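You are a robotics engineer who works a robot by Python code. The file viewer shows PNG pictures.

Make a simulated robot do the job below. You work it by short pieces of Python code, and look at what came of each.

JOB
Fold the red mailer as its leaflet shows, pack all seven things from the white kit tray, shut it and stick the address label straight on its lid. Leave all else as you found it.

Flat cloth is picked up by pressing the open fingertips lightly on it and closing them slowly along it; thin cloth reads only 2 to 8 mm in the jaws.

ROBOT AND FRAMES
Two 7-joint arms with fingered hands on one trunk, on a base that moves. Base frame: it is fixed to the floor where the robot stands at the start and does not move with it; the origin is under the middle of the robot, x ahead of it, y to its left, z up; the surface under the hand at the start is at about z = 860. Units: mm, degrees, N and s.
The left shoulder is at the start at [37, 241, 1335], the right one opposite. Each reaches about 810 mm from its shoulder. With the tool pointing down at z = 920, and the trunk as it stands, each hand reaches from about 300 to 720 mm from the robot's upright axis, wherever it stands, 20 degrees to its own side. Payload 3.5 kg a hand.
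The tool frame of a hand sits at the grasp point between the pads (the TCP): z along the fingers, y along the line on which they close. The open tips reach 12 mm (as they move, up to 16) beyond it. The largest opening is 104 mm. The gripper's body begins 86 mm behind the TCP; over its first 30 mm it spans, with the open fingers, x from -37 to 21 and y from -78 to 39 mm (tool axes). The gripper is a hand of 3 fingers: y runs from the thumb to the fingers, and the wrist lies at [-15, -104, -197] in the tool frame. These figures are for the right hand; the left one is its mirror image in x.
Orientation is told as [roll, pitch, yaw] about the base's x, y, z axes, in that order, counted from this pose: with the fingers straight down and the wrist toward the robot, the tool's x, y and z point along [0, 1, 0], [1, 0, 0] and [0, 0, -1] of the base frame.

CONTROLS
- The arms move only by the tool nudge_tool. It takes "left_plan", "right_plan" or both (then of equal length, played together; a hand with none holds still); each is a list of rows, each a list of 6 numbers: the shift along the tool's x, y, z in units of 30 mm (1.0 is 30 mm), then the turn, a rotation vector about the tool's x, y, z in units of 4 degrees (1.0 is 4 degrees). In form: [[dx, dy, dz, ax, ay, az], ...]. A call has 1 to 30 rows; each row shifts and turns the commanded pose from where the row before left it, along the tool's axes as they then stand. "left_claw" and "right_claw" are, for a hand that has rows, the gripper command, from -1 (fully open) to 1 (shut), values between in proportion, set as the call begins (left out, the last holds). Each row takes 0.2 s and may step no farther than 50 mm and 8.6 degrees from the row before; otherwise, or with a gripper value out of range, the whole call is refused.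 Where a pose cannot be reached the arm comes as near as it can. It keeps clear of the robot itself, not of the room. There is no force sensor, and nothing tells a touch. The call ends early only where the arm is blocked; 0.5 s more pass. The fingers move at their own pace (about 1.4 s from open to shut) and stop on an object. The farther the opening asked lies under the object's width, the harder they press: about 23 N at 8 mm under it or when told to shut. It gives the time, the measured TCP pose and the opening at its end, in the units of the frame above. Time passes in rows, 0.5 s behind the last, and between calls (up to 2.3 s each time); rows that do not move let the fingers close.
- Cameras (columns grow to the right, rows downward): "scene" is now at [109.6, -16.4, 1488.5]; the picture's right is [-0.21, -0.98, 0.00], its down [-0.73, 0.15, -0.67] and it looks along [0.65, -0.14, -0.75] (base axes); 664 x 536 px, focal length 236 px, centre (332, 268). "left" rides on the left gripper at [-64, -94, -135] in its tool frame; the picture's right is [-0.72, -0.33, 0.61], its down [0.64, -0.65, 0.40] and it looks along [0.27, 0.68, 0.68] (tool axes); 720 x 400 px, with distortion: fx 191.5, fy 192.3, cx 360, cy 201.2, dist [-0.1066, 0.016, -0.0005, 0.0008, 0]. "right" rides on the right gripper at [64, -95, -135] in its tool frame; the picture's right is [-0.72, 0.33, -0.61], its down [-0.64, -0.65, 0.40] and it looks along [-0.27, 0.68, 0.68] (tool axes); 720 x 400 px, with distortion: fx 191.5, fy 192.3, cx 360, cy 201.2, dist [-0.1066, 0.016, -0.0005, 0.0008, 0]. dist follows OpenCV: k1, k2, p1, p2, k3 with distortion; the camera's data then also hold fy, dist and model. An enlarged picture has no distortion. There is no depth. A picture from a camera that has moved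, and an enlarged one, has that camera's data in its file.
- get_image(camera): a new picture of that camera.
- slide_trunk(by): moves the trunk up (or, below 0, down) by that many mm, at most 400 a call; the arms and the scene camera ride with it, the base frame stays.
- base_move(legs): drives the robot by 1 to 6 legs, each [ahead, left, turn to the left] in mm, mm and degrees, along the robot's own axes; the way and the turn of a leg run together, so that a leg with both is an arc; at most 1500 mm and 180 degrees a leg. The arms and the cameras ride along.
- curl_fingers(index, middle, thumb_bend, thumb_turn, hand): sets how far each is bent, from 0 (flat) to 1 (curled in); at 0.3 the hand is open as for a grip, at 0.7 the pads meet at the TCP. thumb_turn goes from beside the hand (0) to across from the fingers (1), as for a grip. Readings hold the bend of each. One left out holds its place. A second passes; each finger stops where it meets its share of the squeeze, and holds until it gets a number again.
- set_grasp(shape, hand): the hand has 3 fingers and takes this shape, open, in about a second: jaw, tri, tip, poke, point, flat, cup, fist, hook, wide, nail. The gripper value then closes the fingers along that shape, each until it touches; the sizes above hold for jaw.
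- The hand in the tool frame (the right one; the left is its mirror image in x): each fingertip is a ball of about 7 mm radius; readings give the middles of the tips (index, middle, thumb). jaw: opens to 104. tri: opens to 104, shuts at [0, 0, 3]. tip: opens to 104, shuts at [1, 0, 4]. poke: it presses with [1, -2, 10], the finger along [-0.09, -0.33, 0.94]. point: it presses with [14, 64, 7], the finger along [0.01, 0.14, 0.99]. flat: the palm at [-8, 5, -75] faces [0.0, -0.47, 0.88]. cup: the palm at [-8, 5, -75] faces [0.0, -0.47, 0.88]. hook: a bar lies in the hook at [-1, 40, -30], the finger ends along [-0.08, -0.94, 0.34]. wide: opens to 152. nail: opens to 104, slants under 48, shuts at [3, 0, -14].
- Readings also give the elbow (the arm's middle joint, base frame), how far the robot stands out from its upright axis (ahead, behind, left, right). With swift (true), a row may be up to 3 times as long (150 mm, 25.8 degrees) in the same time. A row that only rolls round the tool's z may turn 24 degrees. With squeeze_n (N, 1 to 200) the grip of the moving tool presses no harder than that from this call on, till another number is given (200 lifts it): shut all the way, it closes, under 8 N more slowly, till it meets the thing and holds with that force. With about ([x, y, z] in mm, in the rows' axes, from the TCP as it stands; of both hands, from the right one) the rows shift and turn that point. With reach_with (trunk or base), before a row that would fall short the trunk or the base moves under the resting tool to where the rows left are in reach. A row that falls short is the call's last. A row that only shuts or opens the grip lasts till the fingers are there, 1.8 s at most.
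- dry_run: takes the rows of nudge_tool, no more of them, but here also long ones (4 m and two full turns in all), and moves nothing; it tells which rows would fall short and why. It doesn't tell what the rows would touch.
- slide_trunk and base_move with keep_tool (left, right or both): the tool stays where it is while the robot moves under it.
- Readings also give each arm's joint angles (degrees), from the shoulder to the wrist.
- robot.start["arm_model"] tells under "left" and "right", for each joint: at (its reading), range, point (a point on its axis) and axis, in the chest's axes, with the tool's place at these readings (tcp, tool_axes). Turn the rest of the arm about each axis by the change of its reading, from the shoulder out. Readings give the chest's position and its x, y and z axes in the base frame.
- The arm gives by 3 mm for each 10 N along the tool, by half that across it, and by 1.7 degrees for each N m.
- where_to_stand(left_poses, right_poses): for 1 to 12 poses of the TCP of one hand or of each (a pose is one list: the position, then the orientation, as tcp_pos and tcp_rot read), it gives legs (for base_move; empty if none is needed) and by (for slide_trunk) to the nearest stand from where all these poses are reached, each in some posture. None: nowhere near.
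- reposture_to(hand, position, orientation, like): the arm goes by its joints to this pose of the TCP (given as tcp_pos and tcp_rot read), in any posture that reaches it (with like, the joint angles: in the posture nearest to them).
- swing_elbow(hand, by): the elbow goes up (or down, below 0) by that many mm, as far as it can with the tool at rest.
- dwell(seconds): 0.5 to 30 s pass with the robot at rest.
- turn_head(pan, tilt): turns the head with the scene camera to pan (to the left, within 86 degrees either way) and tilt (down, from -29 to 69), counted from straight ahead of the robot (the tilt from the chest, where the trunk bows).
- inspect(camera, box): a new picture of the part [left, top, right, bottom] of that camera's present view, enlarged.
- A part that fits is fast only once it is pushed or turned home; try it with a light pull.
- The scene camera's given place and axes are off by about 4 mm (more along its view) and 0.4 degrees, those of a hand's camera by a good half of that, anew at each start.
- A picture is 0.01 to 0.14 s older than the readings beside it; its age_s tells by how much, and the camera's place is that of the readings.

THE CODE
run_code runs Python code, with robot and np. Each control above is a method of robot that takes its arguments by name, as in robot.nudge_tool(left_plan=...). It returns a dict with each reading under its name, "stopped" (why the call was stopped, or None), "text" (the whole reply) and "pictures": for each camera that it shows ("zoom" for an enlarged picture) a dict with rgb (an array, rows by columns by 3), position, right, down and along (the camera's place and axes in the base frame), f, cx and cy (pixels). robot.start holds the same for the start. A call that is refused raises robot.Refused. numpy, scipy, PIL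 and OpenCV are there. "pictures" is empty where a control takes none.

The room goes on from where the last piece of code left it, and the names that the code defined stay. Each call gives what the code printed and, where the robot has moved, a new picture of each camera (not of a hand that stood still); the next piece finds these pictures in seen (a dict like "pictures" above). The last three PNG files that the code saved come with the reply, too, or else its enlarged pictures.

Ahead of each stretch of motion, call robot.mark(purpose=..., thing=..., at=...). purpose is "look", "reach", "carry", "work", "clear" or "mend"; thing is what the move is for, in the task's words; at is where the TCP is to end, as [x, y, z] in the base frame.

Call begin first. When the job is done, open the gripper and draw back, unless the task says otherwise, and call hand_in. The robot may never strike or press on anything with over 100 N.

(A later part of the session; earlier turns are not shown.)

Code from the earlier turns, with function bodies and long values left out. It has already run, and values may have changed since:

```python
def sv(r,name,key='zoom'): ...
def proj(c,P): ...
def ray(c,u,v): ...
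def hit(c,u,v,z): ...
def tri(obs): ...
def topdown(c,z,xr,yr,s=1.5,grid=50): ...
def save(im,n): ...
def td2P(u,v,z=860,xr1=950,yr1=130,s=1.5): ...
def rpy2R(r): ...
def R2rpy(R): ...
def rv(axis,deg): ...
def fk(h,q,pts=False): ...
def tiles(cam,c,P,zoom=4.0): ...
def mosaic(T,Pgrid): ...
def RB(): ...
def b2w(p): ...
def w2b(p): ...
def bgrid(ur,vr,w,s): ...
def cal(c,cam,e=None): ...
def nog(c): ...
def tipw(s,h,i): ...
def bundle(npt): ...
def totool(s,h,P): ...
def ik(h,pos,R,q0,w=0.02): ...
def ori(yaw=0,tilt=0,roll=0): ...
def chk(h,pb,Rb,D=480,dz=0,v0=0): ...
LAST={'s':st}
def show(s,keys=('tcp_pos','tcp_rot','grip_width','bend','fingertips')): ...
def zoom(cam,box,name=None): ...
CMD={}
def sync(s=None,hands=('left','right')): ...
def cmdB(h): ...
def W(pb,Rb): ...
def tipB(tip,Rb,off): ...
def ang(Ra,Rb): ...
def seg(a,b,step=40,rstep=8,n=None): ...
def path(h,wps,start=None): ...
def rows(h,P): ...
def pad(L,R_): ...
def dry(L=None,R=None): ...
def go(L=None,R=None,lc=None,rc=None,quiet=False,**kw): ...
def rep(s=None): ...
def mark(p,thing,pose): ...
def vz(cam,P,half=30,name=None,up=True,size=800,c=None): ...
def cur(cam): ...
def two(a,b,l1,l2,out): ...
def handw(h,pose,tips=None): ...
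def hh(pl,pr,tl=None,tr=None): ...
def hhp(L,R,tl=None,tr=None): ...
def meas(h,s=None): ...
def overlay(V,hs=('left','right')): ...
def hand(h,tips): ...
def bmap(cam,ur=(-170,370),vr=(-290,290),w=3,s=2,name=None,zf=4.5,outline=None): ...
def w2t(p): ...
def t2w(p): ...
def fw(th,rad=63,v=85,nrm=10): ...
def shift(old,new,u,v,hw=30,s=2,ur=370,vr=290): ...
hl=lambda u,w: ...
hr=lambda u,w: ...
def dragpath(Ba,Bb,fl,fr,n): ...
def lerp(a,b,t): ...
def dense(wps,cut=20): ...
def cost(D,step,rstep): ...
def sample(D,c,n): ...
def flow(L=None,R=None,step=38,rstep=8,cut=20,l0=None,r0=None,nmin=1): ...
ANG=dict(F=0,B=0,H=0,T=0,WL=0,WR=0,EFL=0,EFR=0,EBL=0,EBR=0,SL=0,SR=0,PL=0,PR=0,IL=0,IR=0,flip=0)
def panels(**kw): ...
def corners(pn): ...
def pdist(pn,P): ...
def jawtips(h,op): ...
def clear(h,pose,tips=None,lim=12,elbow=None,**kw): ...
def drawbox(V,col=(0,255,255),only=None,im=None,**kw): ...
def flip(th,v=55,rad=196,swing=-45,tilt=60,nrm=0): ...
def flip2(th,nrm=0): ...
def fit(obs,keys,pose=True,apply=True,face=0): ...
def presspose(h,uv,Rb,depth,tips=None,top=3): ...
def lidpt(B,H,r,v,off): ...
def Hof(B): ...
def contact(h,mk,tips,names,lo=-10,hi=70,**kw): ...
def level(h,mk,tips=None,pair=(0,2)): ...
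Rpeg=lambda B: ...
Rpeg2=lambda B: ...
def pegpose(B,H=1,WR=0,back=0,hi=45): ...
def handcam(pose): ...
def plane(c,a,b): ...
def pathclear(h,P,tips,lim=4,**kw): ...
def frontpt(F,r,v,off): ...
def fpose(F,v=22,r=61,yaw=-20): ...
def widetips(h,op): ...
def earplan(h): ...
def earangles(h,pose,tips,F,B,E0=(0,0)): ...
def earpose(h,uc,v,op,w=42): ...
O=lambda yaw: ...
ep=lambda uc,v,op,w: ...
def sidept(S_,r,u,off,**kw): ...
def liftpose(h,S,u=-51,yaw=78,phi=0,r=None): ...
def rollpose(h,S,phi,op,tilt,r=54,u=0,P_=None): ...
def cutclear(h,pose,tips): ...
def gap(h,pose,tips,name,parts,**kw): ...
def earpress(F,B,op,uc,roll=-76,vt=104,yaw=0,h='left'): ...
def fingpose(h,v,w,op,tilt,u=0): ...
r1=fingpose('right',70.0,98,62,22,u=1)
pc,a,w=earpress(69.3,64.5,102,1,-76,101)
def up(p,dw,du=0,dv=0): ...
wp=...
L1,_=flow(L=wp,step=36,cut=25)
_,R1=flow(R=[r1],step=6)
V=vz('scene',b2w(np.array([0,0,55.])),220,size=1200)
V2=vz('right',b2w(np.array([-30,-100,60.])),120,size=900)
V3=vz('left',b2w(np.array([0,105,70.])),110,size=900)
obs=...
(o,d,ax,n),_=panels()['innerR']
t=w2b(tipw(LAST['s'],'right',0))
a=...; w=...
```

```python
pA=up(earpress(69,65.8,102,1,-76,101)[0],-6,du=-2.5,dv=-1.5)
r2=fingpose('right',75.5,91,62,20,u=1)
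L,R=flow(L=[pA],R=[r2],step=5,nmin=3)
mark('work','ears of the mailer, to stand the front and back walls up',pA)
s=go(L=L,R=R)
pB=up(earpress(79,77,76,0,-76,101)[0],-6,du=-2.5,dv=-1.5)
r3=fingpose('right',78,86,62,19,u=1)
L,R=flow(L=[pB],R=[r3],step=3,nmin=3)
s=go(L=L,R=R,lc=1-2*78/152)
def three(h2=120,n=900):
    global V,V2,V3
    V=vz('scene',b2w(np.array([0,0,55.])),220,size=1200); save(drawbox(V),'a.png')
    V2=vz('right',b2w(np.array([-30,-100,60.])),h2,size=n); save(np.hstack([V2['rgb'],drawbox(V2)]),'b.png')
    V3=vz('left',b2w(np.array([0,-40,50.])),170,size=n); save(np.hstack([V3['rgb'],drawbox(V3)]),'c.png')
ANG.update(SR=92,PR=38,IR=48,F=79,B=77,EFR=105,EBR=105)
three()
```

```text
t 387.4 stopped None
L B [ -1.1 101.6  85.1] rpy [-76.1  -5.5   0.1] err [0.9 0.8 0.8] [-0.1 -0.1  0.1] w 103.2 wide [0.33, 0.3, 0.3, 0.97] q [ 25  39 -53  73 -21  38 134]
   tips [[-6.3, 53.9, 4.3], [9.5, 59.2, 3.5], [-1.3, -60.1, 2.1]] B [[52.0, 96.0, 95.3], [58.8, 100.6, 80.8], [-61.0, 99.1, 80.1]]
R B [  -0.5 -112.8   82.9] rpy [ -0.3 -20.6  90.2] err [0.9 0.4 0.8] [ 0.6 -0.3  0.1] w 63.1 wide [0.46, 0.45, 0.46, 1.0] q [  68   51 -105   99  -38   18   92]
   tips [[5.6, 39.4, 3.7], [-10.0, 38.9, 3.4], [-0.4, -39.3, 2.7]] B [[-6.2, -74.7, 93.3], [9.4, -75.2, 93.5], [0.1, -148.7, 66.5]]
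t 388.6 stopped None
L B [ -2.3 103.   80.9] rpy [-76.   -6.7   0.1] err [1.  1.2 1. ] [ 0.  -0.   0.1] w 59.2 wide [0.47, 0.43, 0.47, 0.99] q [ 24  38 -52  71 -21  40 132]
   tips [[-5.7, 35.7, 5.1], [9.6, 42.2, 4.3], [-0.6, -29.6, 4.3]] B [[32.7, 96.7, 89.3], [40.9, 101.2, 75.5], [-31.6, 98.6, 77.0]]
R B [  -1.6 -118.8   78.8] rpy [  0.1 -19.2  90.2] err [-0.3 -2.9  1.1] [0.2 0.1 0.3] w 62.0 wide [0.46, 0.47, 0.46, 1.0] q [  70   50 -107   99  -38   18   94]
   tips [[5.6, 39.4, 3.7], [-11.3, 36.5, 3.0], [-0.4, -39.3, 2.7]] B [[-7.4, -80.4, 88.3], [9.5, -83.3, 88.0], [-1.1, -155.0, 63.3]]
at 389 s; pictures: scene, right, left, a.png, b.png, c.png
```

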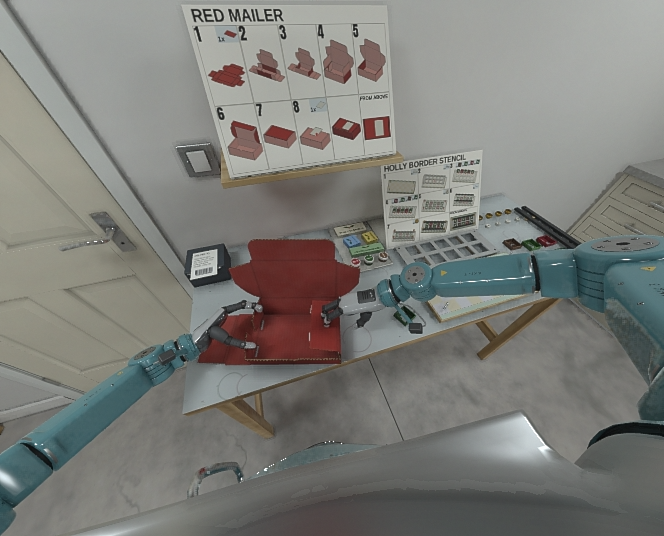

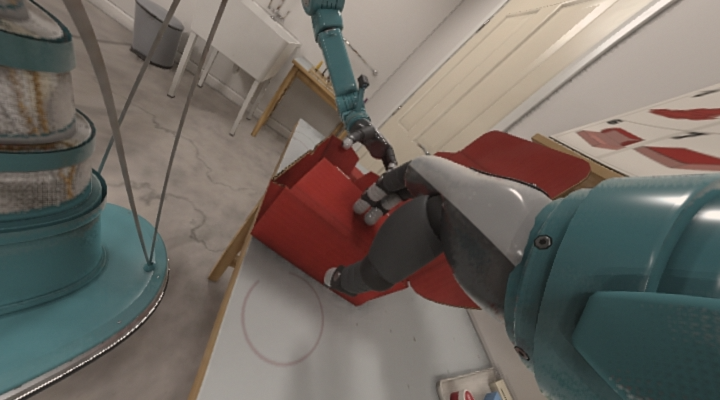

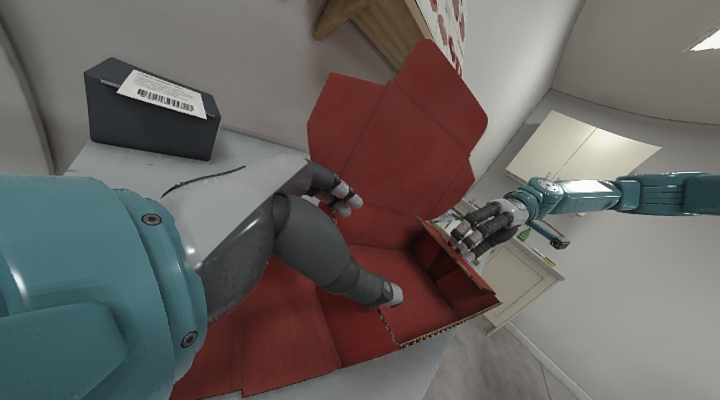

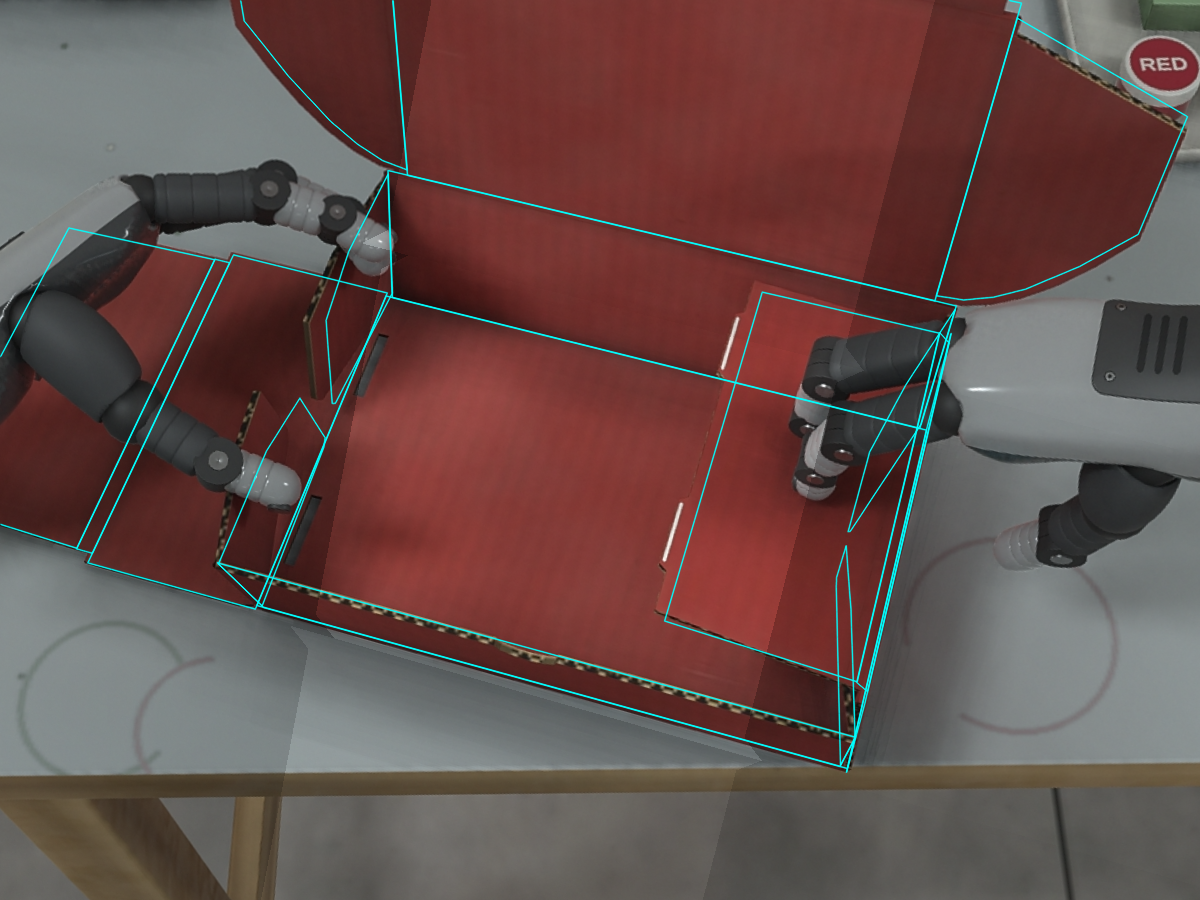

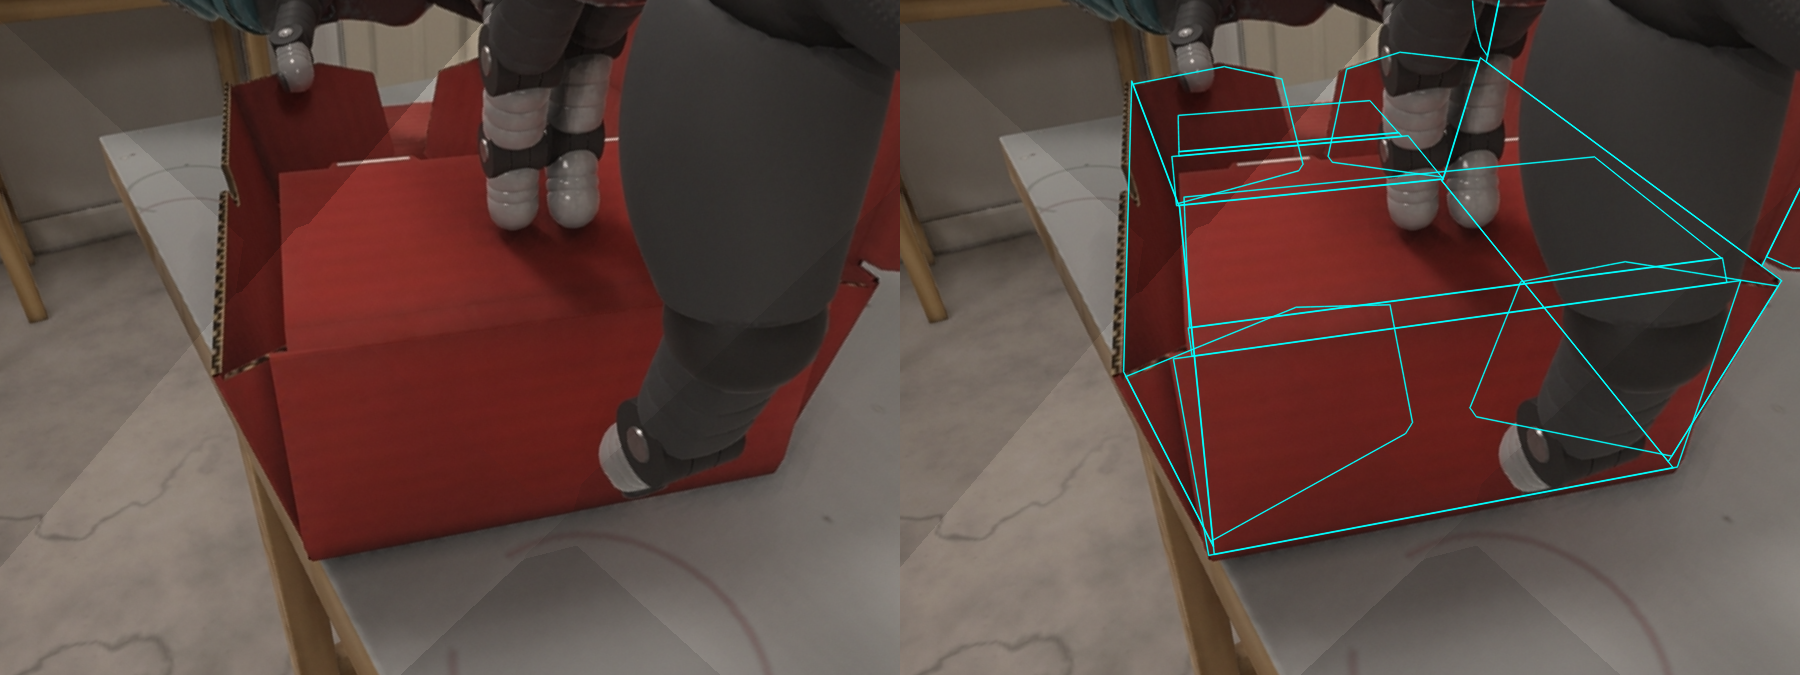

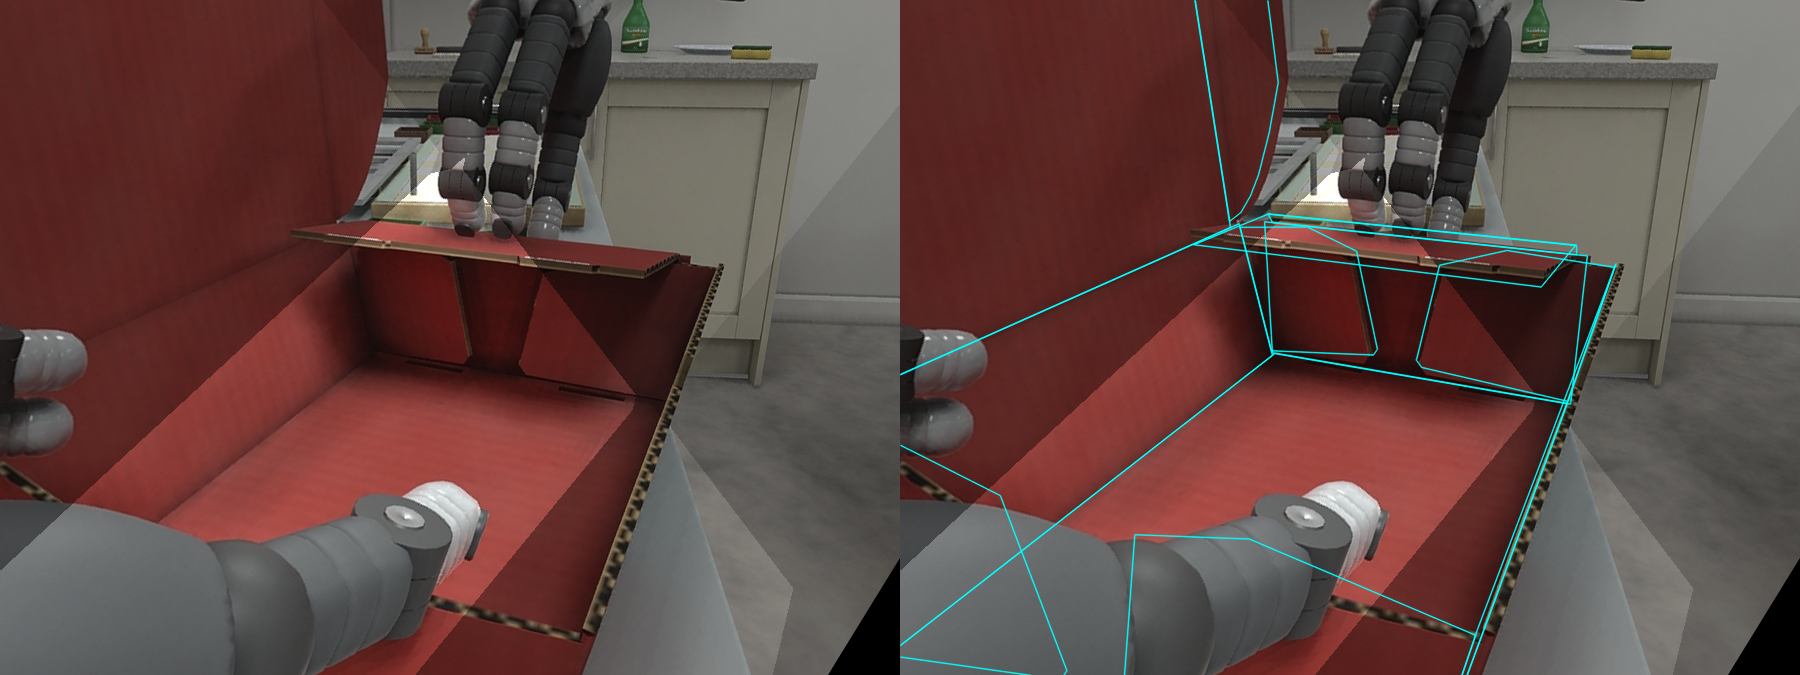

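```python
obs=[(V,'innerR',(66.5,-68.5,-1.5),(657,611)),(V,'innerR',(66.5,68.5,-1.5),(752,283)),(V,'outerR',(69.5,-75.3),(862,692)),(V,'front',(68.7,-112.7),(851,738)),(V,'front',(68.7,112.7),(218,564)),(V,'back',(69,112.7),(388,171)),
(V,'earFL',(69.5,52),(255,392)),(V,'earBL',(69.5,52),(307,320)),(V,'earBL',(69.5,6),(314,395)),
(V2,'outerR',(69.5,-75.3,-1.5),(271,353)),(V2,'outerR',(0,-75.3,-1.5),(309,559)),(V2,'outerR',(0,75.3,-1.5),(775,472)),(V2,'innerR',(66.5,-68.5,-1.5),(279,173)),(V2,'front',(68.7,-112.7),(217,376)),(V2,'front',(68.7,112.7),(228,83)),(V2,'back',(69,-112.7),(878,281)),(V2,'earFL',(69.5,52),(375,72)),(V2,'earBL',(69.5,52),(440,70)),
(V3,'innerR',(66.5,68.5),(292,236)),(V3,'innerR',(66.5,-68.5),(643,272)),(V3,'innerR',(0,-70.7),(679,256)),(V3,'earBR',(69.5,6),(470,356)),(V3,'earFR',(69.5,6),(519,367))]
fit(obs,['SR','PR','IR','F','B','EFL','EBL','EFR','EBR'])
s=LAST['s']; (o,d,ax,n),_=panels()['innerR']; t=w2b(tipw(s,'right',0)); print('r',(t-o)@d,'off',-(t-o)@n,o)
print(clear('left',meas('left'),lim=8),clear('right',meas('right'),lim=8))
for op in (40,30,20):
  for dv in (0,-6):
    tp=widetips('left',op); p=up(meas('left'),0,dv=dv)
    print(op,dv,[round(gap('left',p,tp,nm,parts,F=90,B=90,EFL=e,EBL=e),1) for e in (80,88) for nm,parts in (('earFL',['thumb']),('earBL',['middle']))])
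```

```text
shift [-0.4 -0.3 -0.1] {'SR': 93.6, 'PR': 70.9, 'IR': 6.2, 'F': 78.7, 'B': 78.0, 'EFL': 78.7, 'EBL': 84.3, 'EFR': 111.6, 'EBR': 110.4} res [0.5 1.6 3.9 1.4 0.4 0.7 0.7 0.4 2.2 1.2 0.8 1.2 0.2 0.8 1.4 0.2 1.6 1.6 1.2 1.2 1.7 0.1 0.6]
r 26.774550661744346 off 11.486168859372473 [   0.  -104.6   72.6]
{'earFL:thumb': -0.8, 'earFL:thumbtip': -0.8, 'earBL:middle': -2.2, 'earBL:middletip': -2.2} {'innerR:indextip': 2.7, 'innerR:middletip': 2.8}
40 0 [np.float64(4.0), np.float64(1.9), np.float64(3.5), np.float64(1.0)]
40 -6 [np.float64(4.7), np.float64(3.0), np.float64(4.1), np.float64(2.0)]
30 0 [np.float64(4.9), np.float64(1.8), np.float64(4.3), np.float64(0.7)]
30 -6 [np.float64(5.7), np.float64(2.8), np.float64(4.9), np.float64(1.9)]
20 0 [np.float64(5.7), np.float64(1.6), np.float64(5.5), np.float64(0.5)]
20 -6 [np.float64(6.5), np.float64(2.7), np.float64(5.7), np.float64(1.6)]
at 389 s; pictures: none, as the robot has not moved
```

```python
Va=vz('left',b2w(np.array([-65,-100,65.])),55,size=900); Vb=vz('right',b2w(np.array([-68,-105,70.])),35,size=900)
save(np.vstack([np.hstack([Va['rgb'],drawbox(Va)]),np.hstack([Vb['rgb'],drawbox(Vb)])]),'a.png')
Vc=vz('scene',b2w(np.array([-68,-100,70.])),45,size=900); save(np.hstack([Vc['rgb'],drawbox(Vc)]),'b.png')
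```

```text
at 389 s; pictures: a.png, b.png
```

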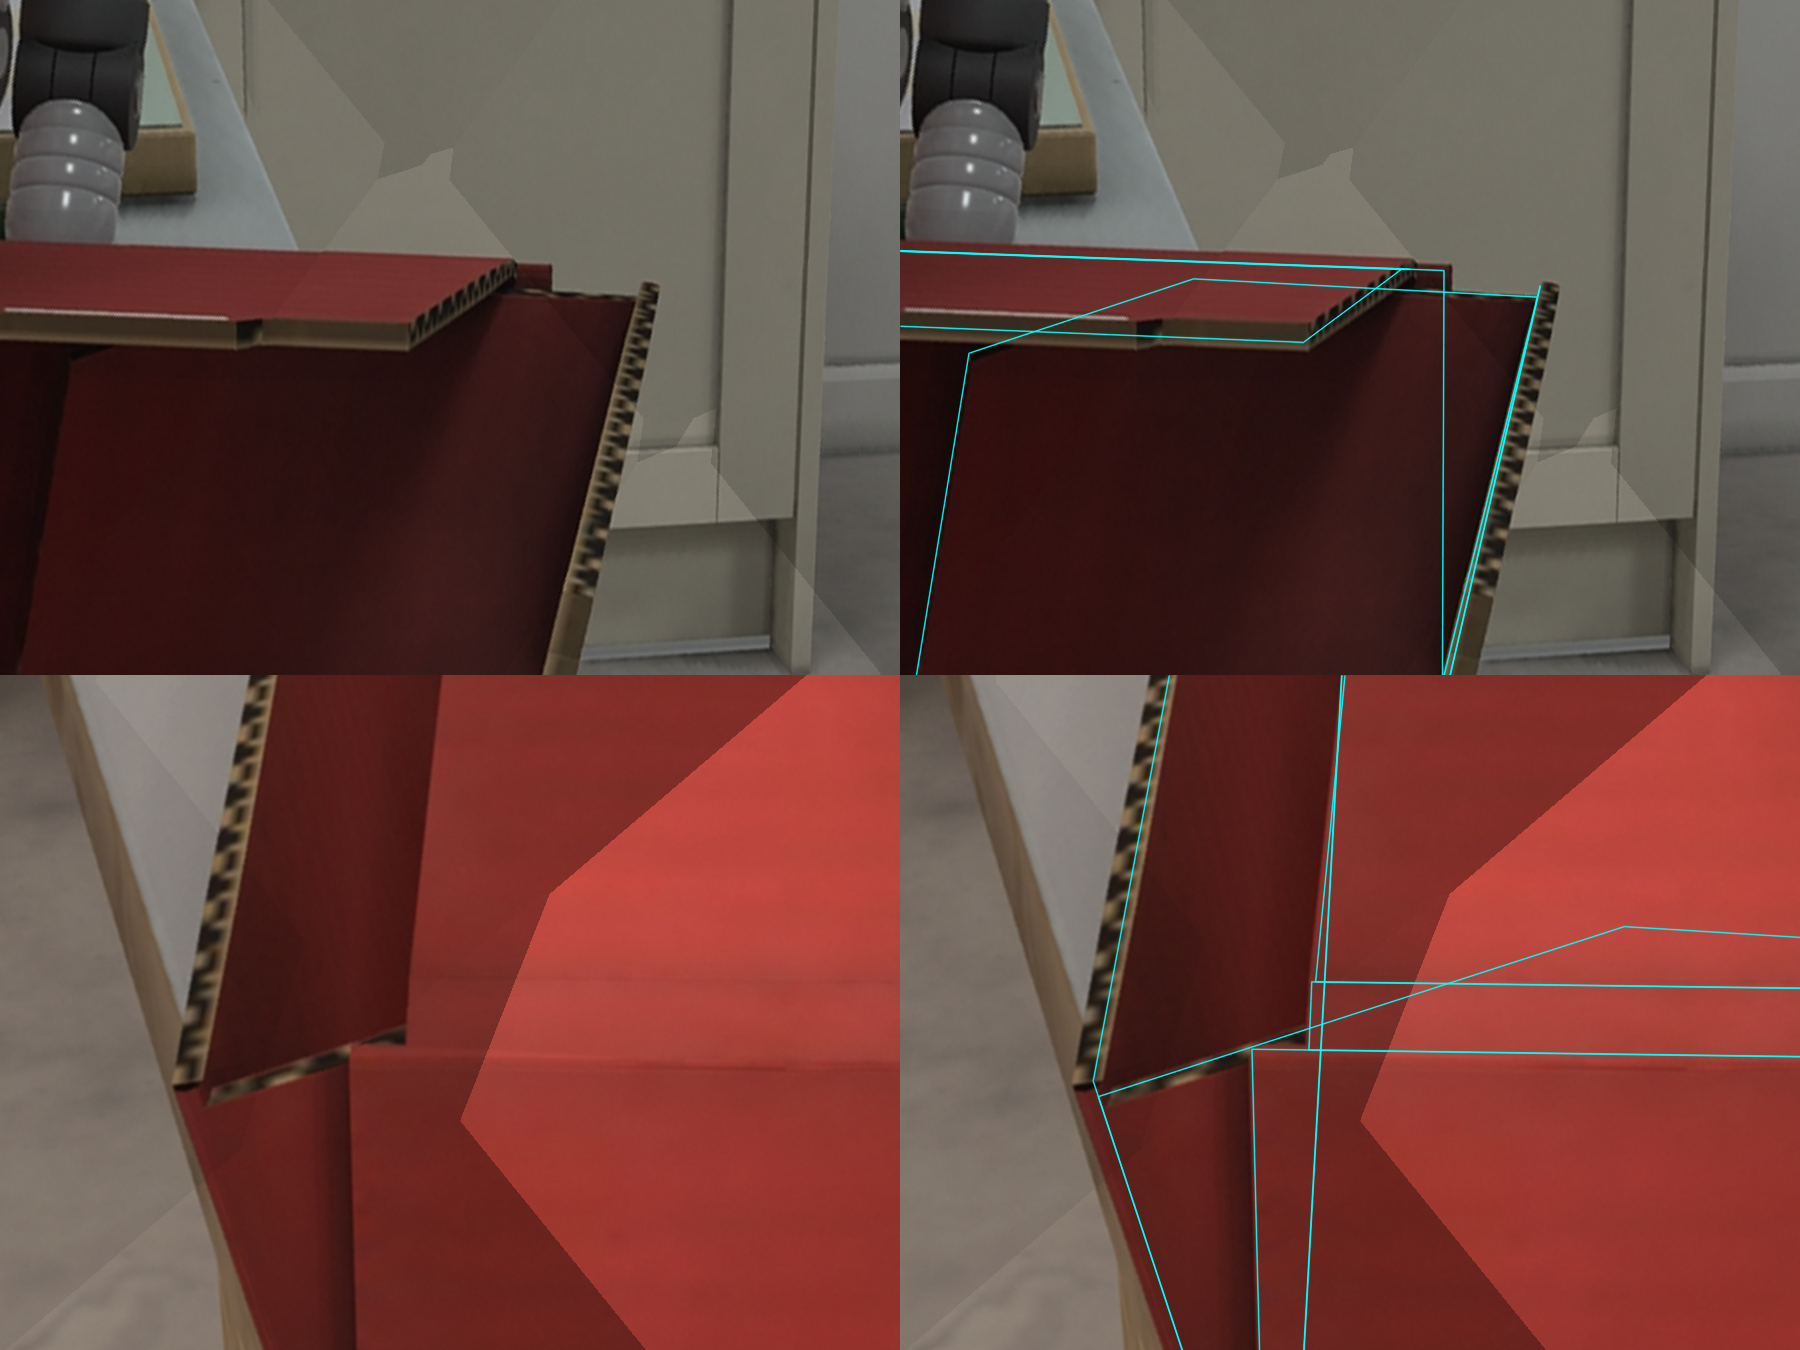

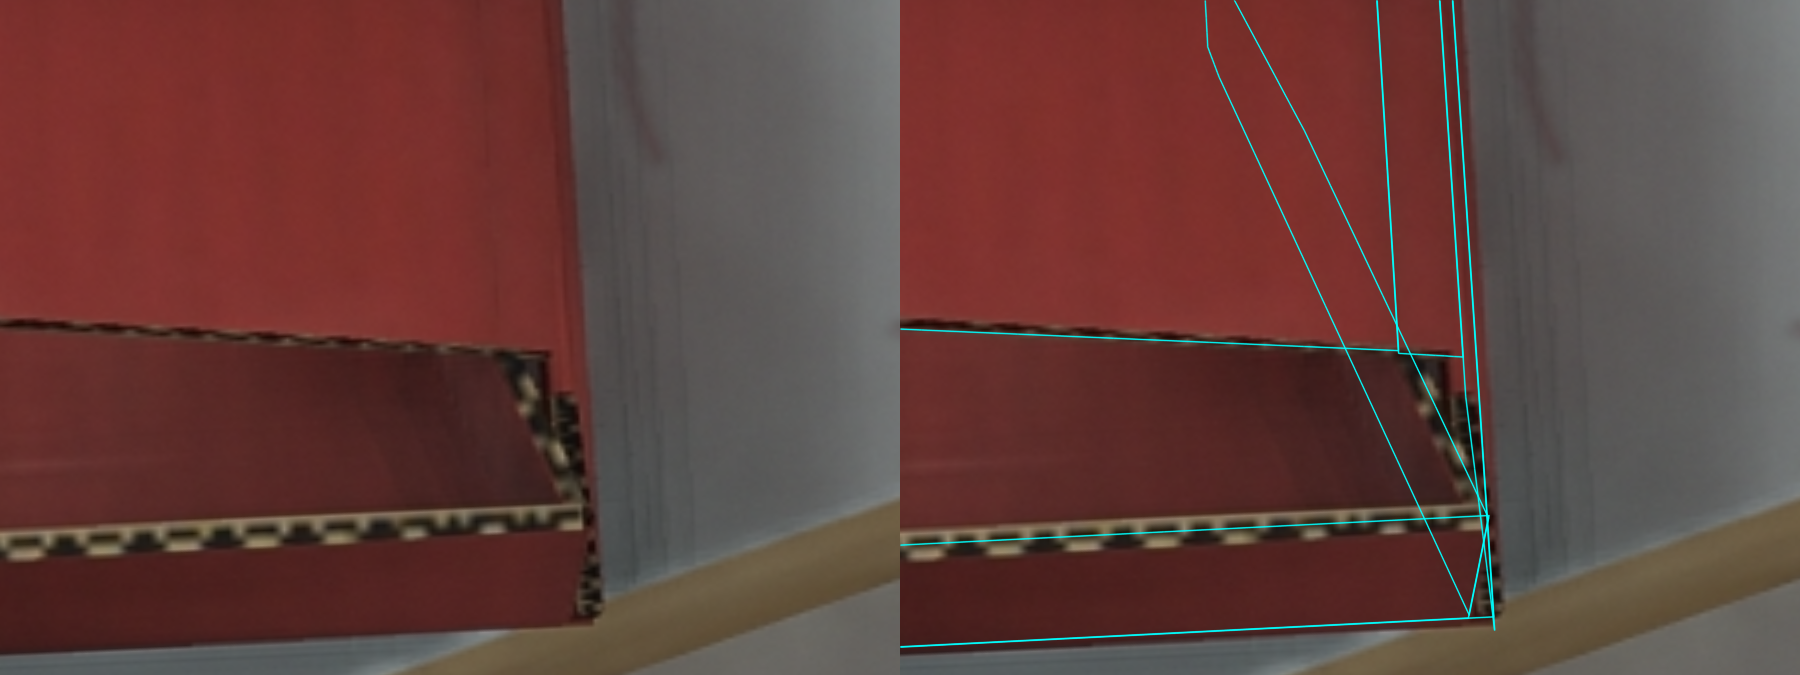

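```python
pC=up(CMD['left'],-8,du=-2.5,dv=-4)
r4=up(CMD['right'],0.5,dv=-2.5)
L,R=flow(L=[up(CMD['left'],-5,du=-1,dv=-2),pC],R=[r4],step=3.2,nmin=3,cut=2)
mark('work','ears of the mailer, to stand the front and back walls up',pC)
s=go(L=L,R=R,lc=1-2*50/152)
ANG.update(SR=90,PR=70,IR=8,F=90,B=90,EFR=92,EBR=92)
three()
```

```text
t 390.4 stopped None
L B [-3.4 99.2 77.6] rpy [-76.1  -6.8   0. ] err [2.1 1.1 5.7] [-0.1 -0.1 -0.1] w 75.4 wide [0.41, 0.4, 0.42, 0.98] q [ 24  37 -52  70 -21  40 131]
   tips [[-5.8, 45.5, 4.0], [9.8, 47.6, 4.0], [-1.9, -45.4, 3.2]] B [[41.2, 94.0, 87.6], [45.1, 97.7, 72.8], [-48.6, 95.7, 73.3]]
R B [   0.  -119.4   78.2] rpy [  0.2 -19.1  90.1] err [ 0.7 -1.4 -0. ] [0.1 0.2 0.1] w 62.6 wide [0.46, 0.46, 0.46, 1.0] q [  70   51 -107   99  -38   18   94]
   tips [[5.6, 39.4, 3.7], [-10.6, 36.8, 4.4], [-0.4, -39.3, 2.7]] B [[-5.7, -81.0, 87.6], [10.5, -83.2, 86.0], [0.5, -155.7, 62.8]]
at 391 s; pictures: scene, left, a.png, b.png, c.png
```

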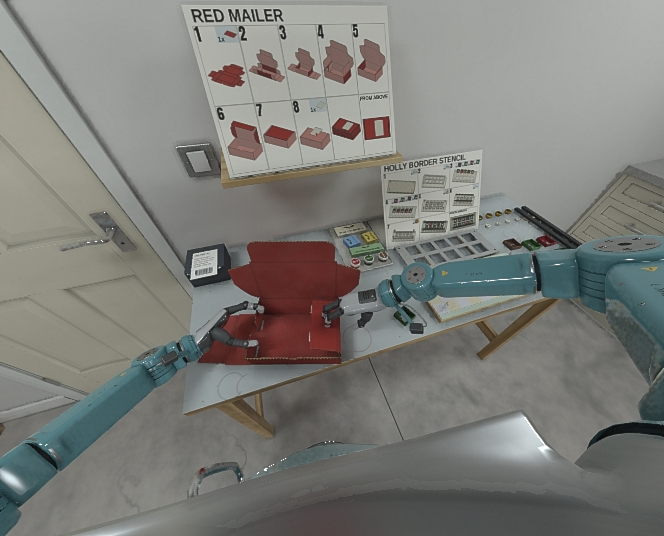

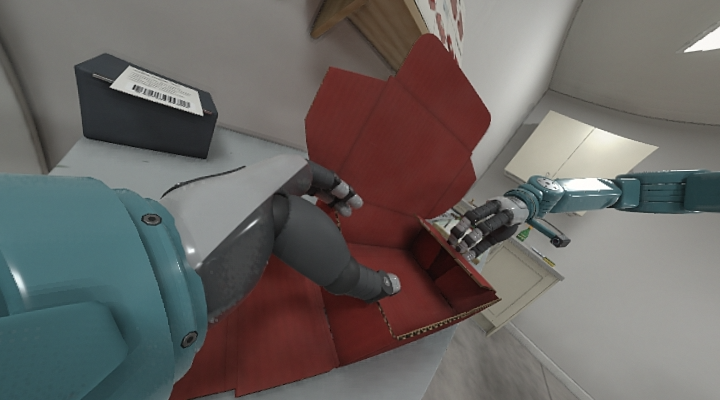

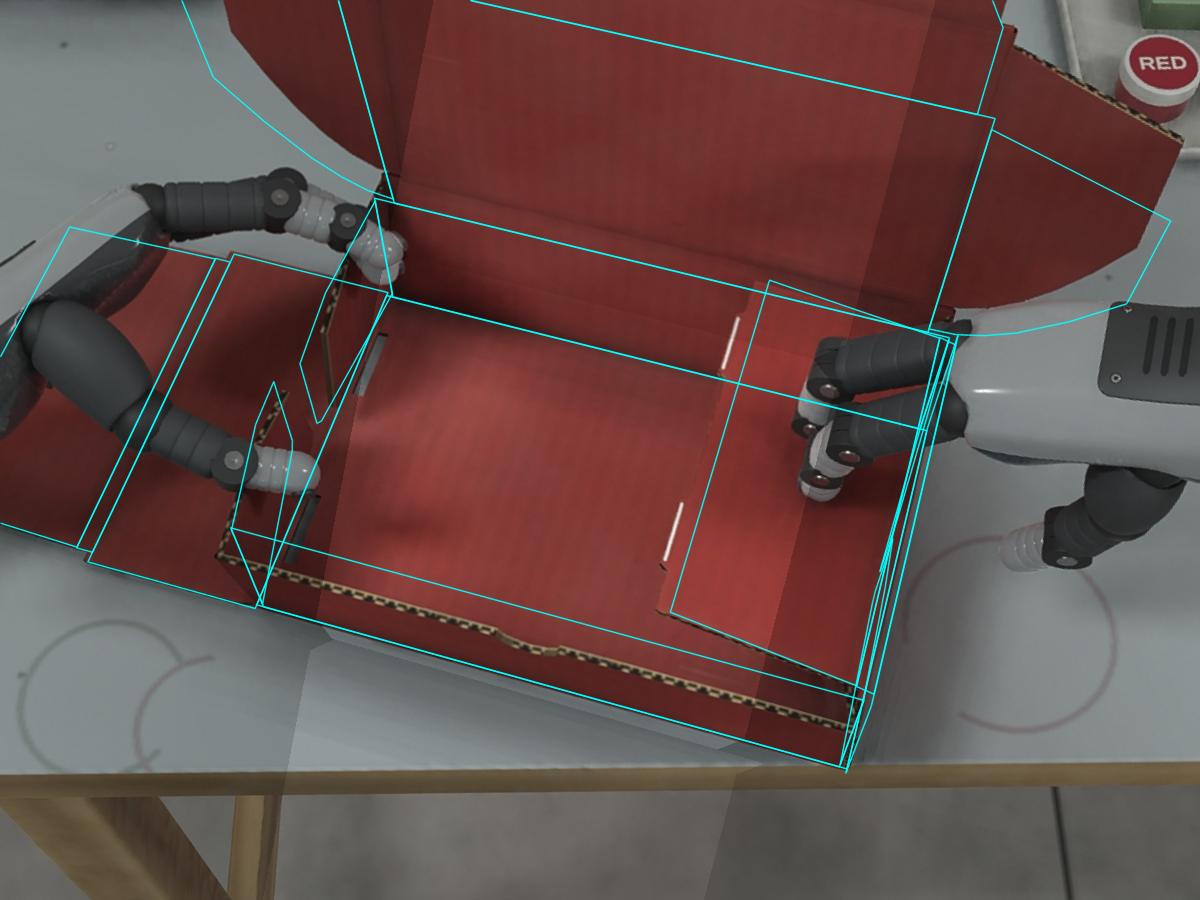

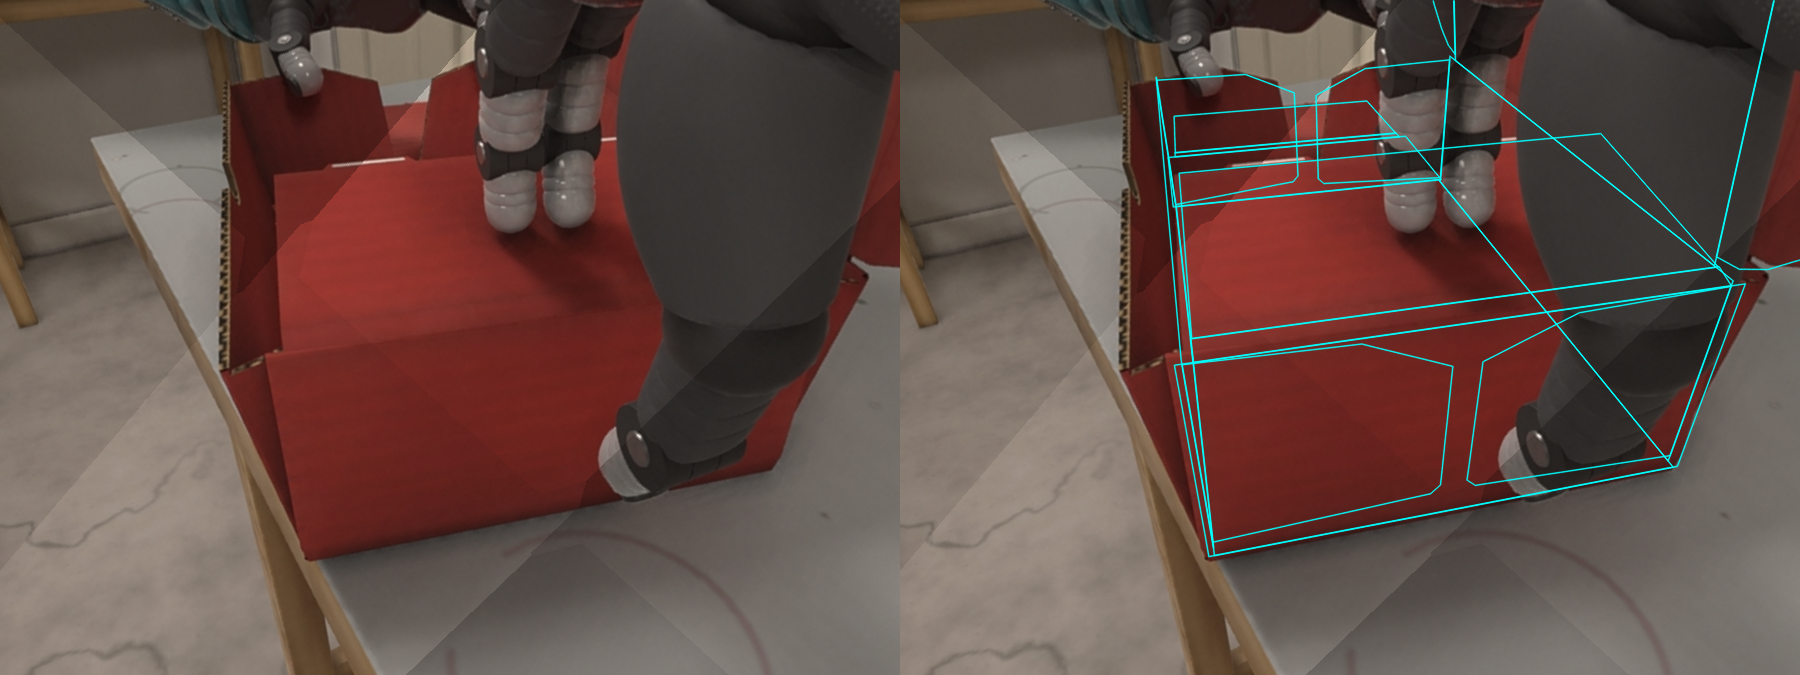

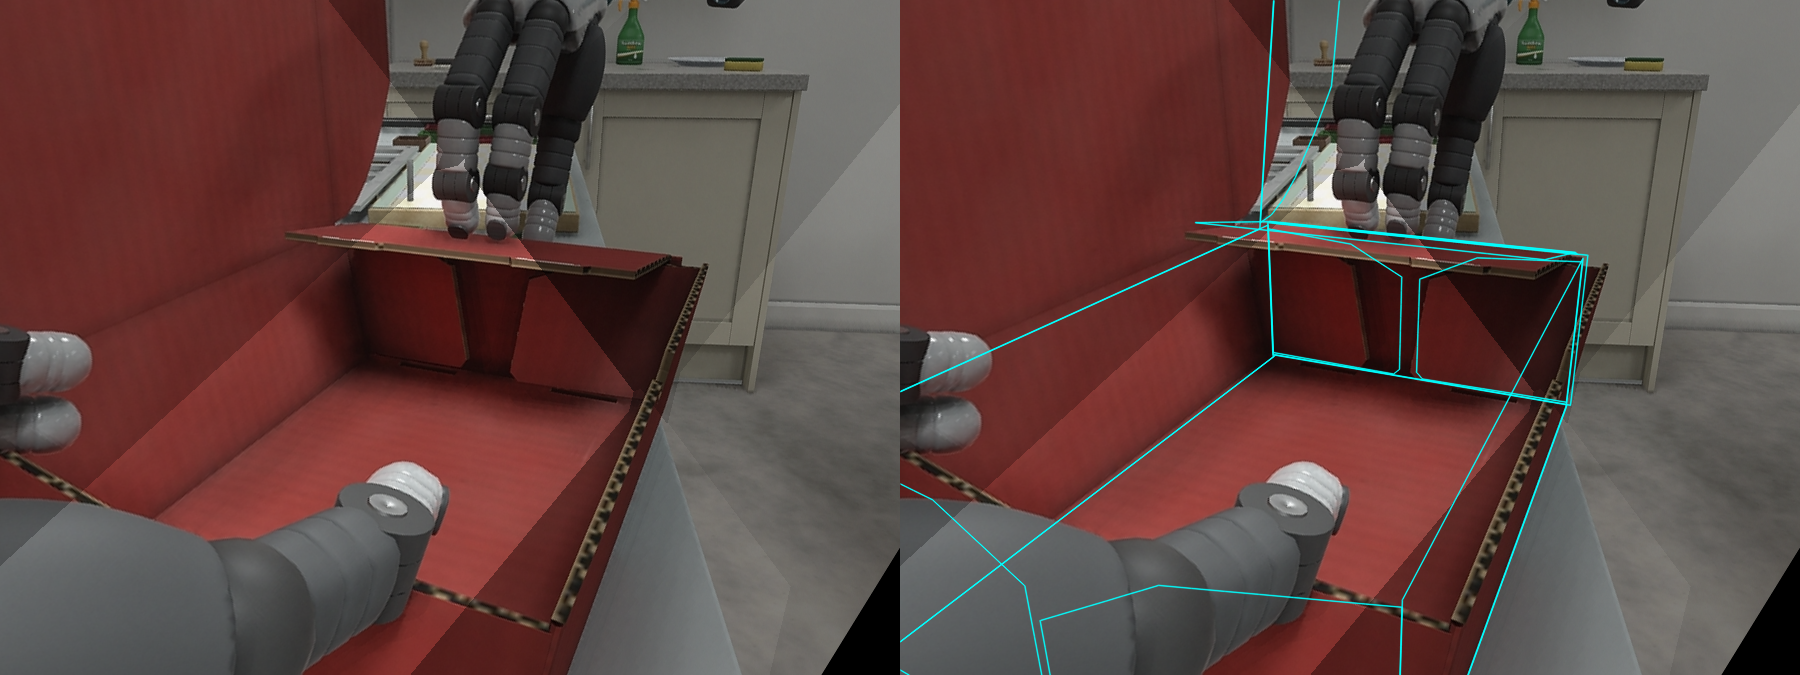

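```python
ANG.update(SR=93,PR=70,IR=8,F=81,B=80,EFR=115,EBR=115,EFL=85,EBL=90)
Va=vz('left',b2w(np.array([-55,-100,50.])),75,size=900); Vb=vz('right',b2w(np.array([-68,-105,60.])),45,size=900)
save(np.vstack([np.hstack([Va['rgb'],drawbox(Va)]),np.hstack([Vb['rgb'],drawbox(Vb)])]),'a.png')
Vc=vz('scene',b2w(np.array([-68,-100,70.])),45,size=900); Vd=vz('scene',b2w(np.array([0,110,70.])),110,size=900); save(np.vstack([np.hstack([Vc['rgb'],drawbox(Vc)]),np.hstack([Vd['rgb'],drawbox(Vd)])]),'b.png')
```

```text
at 391 s; pictures: a.png, b.png
```

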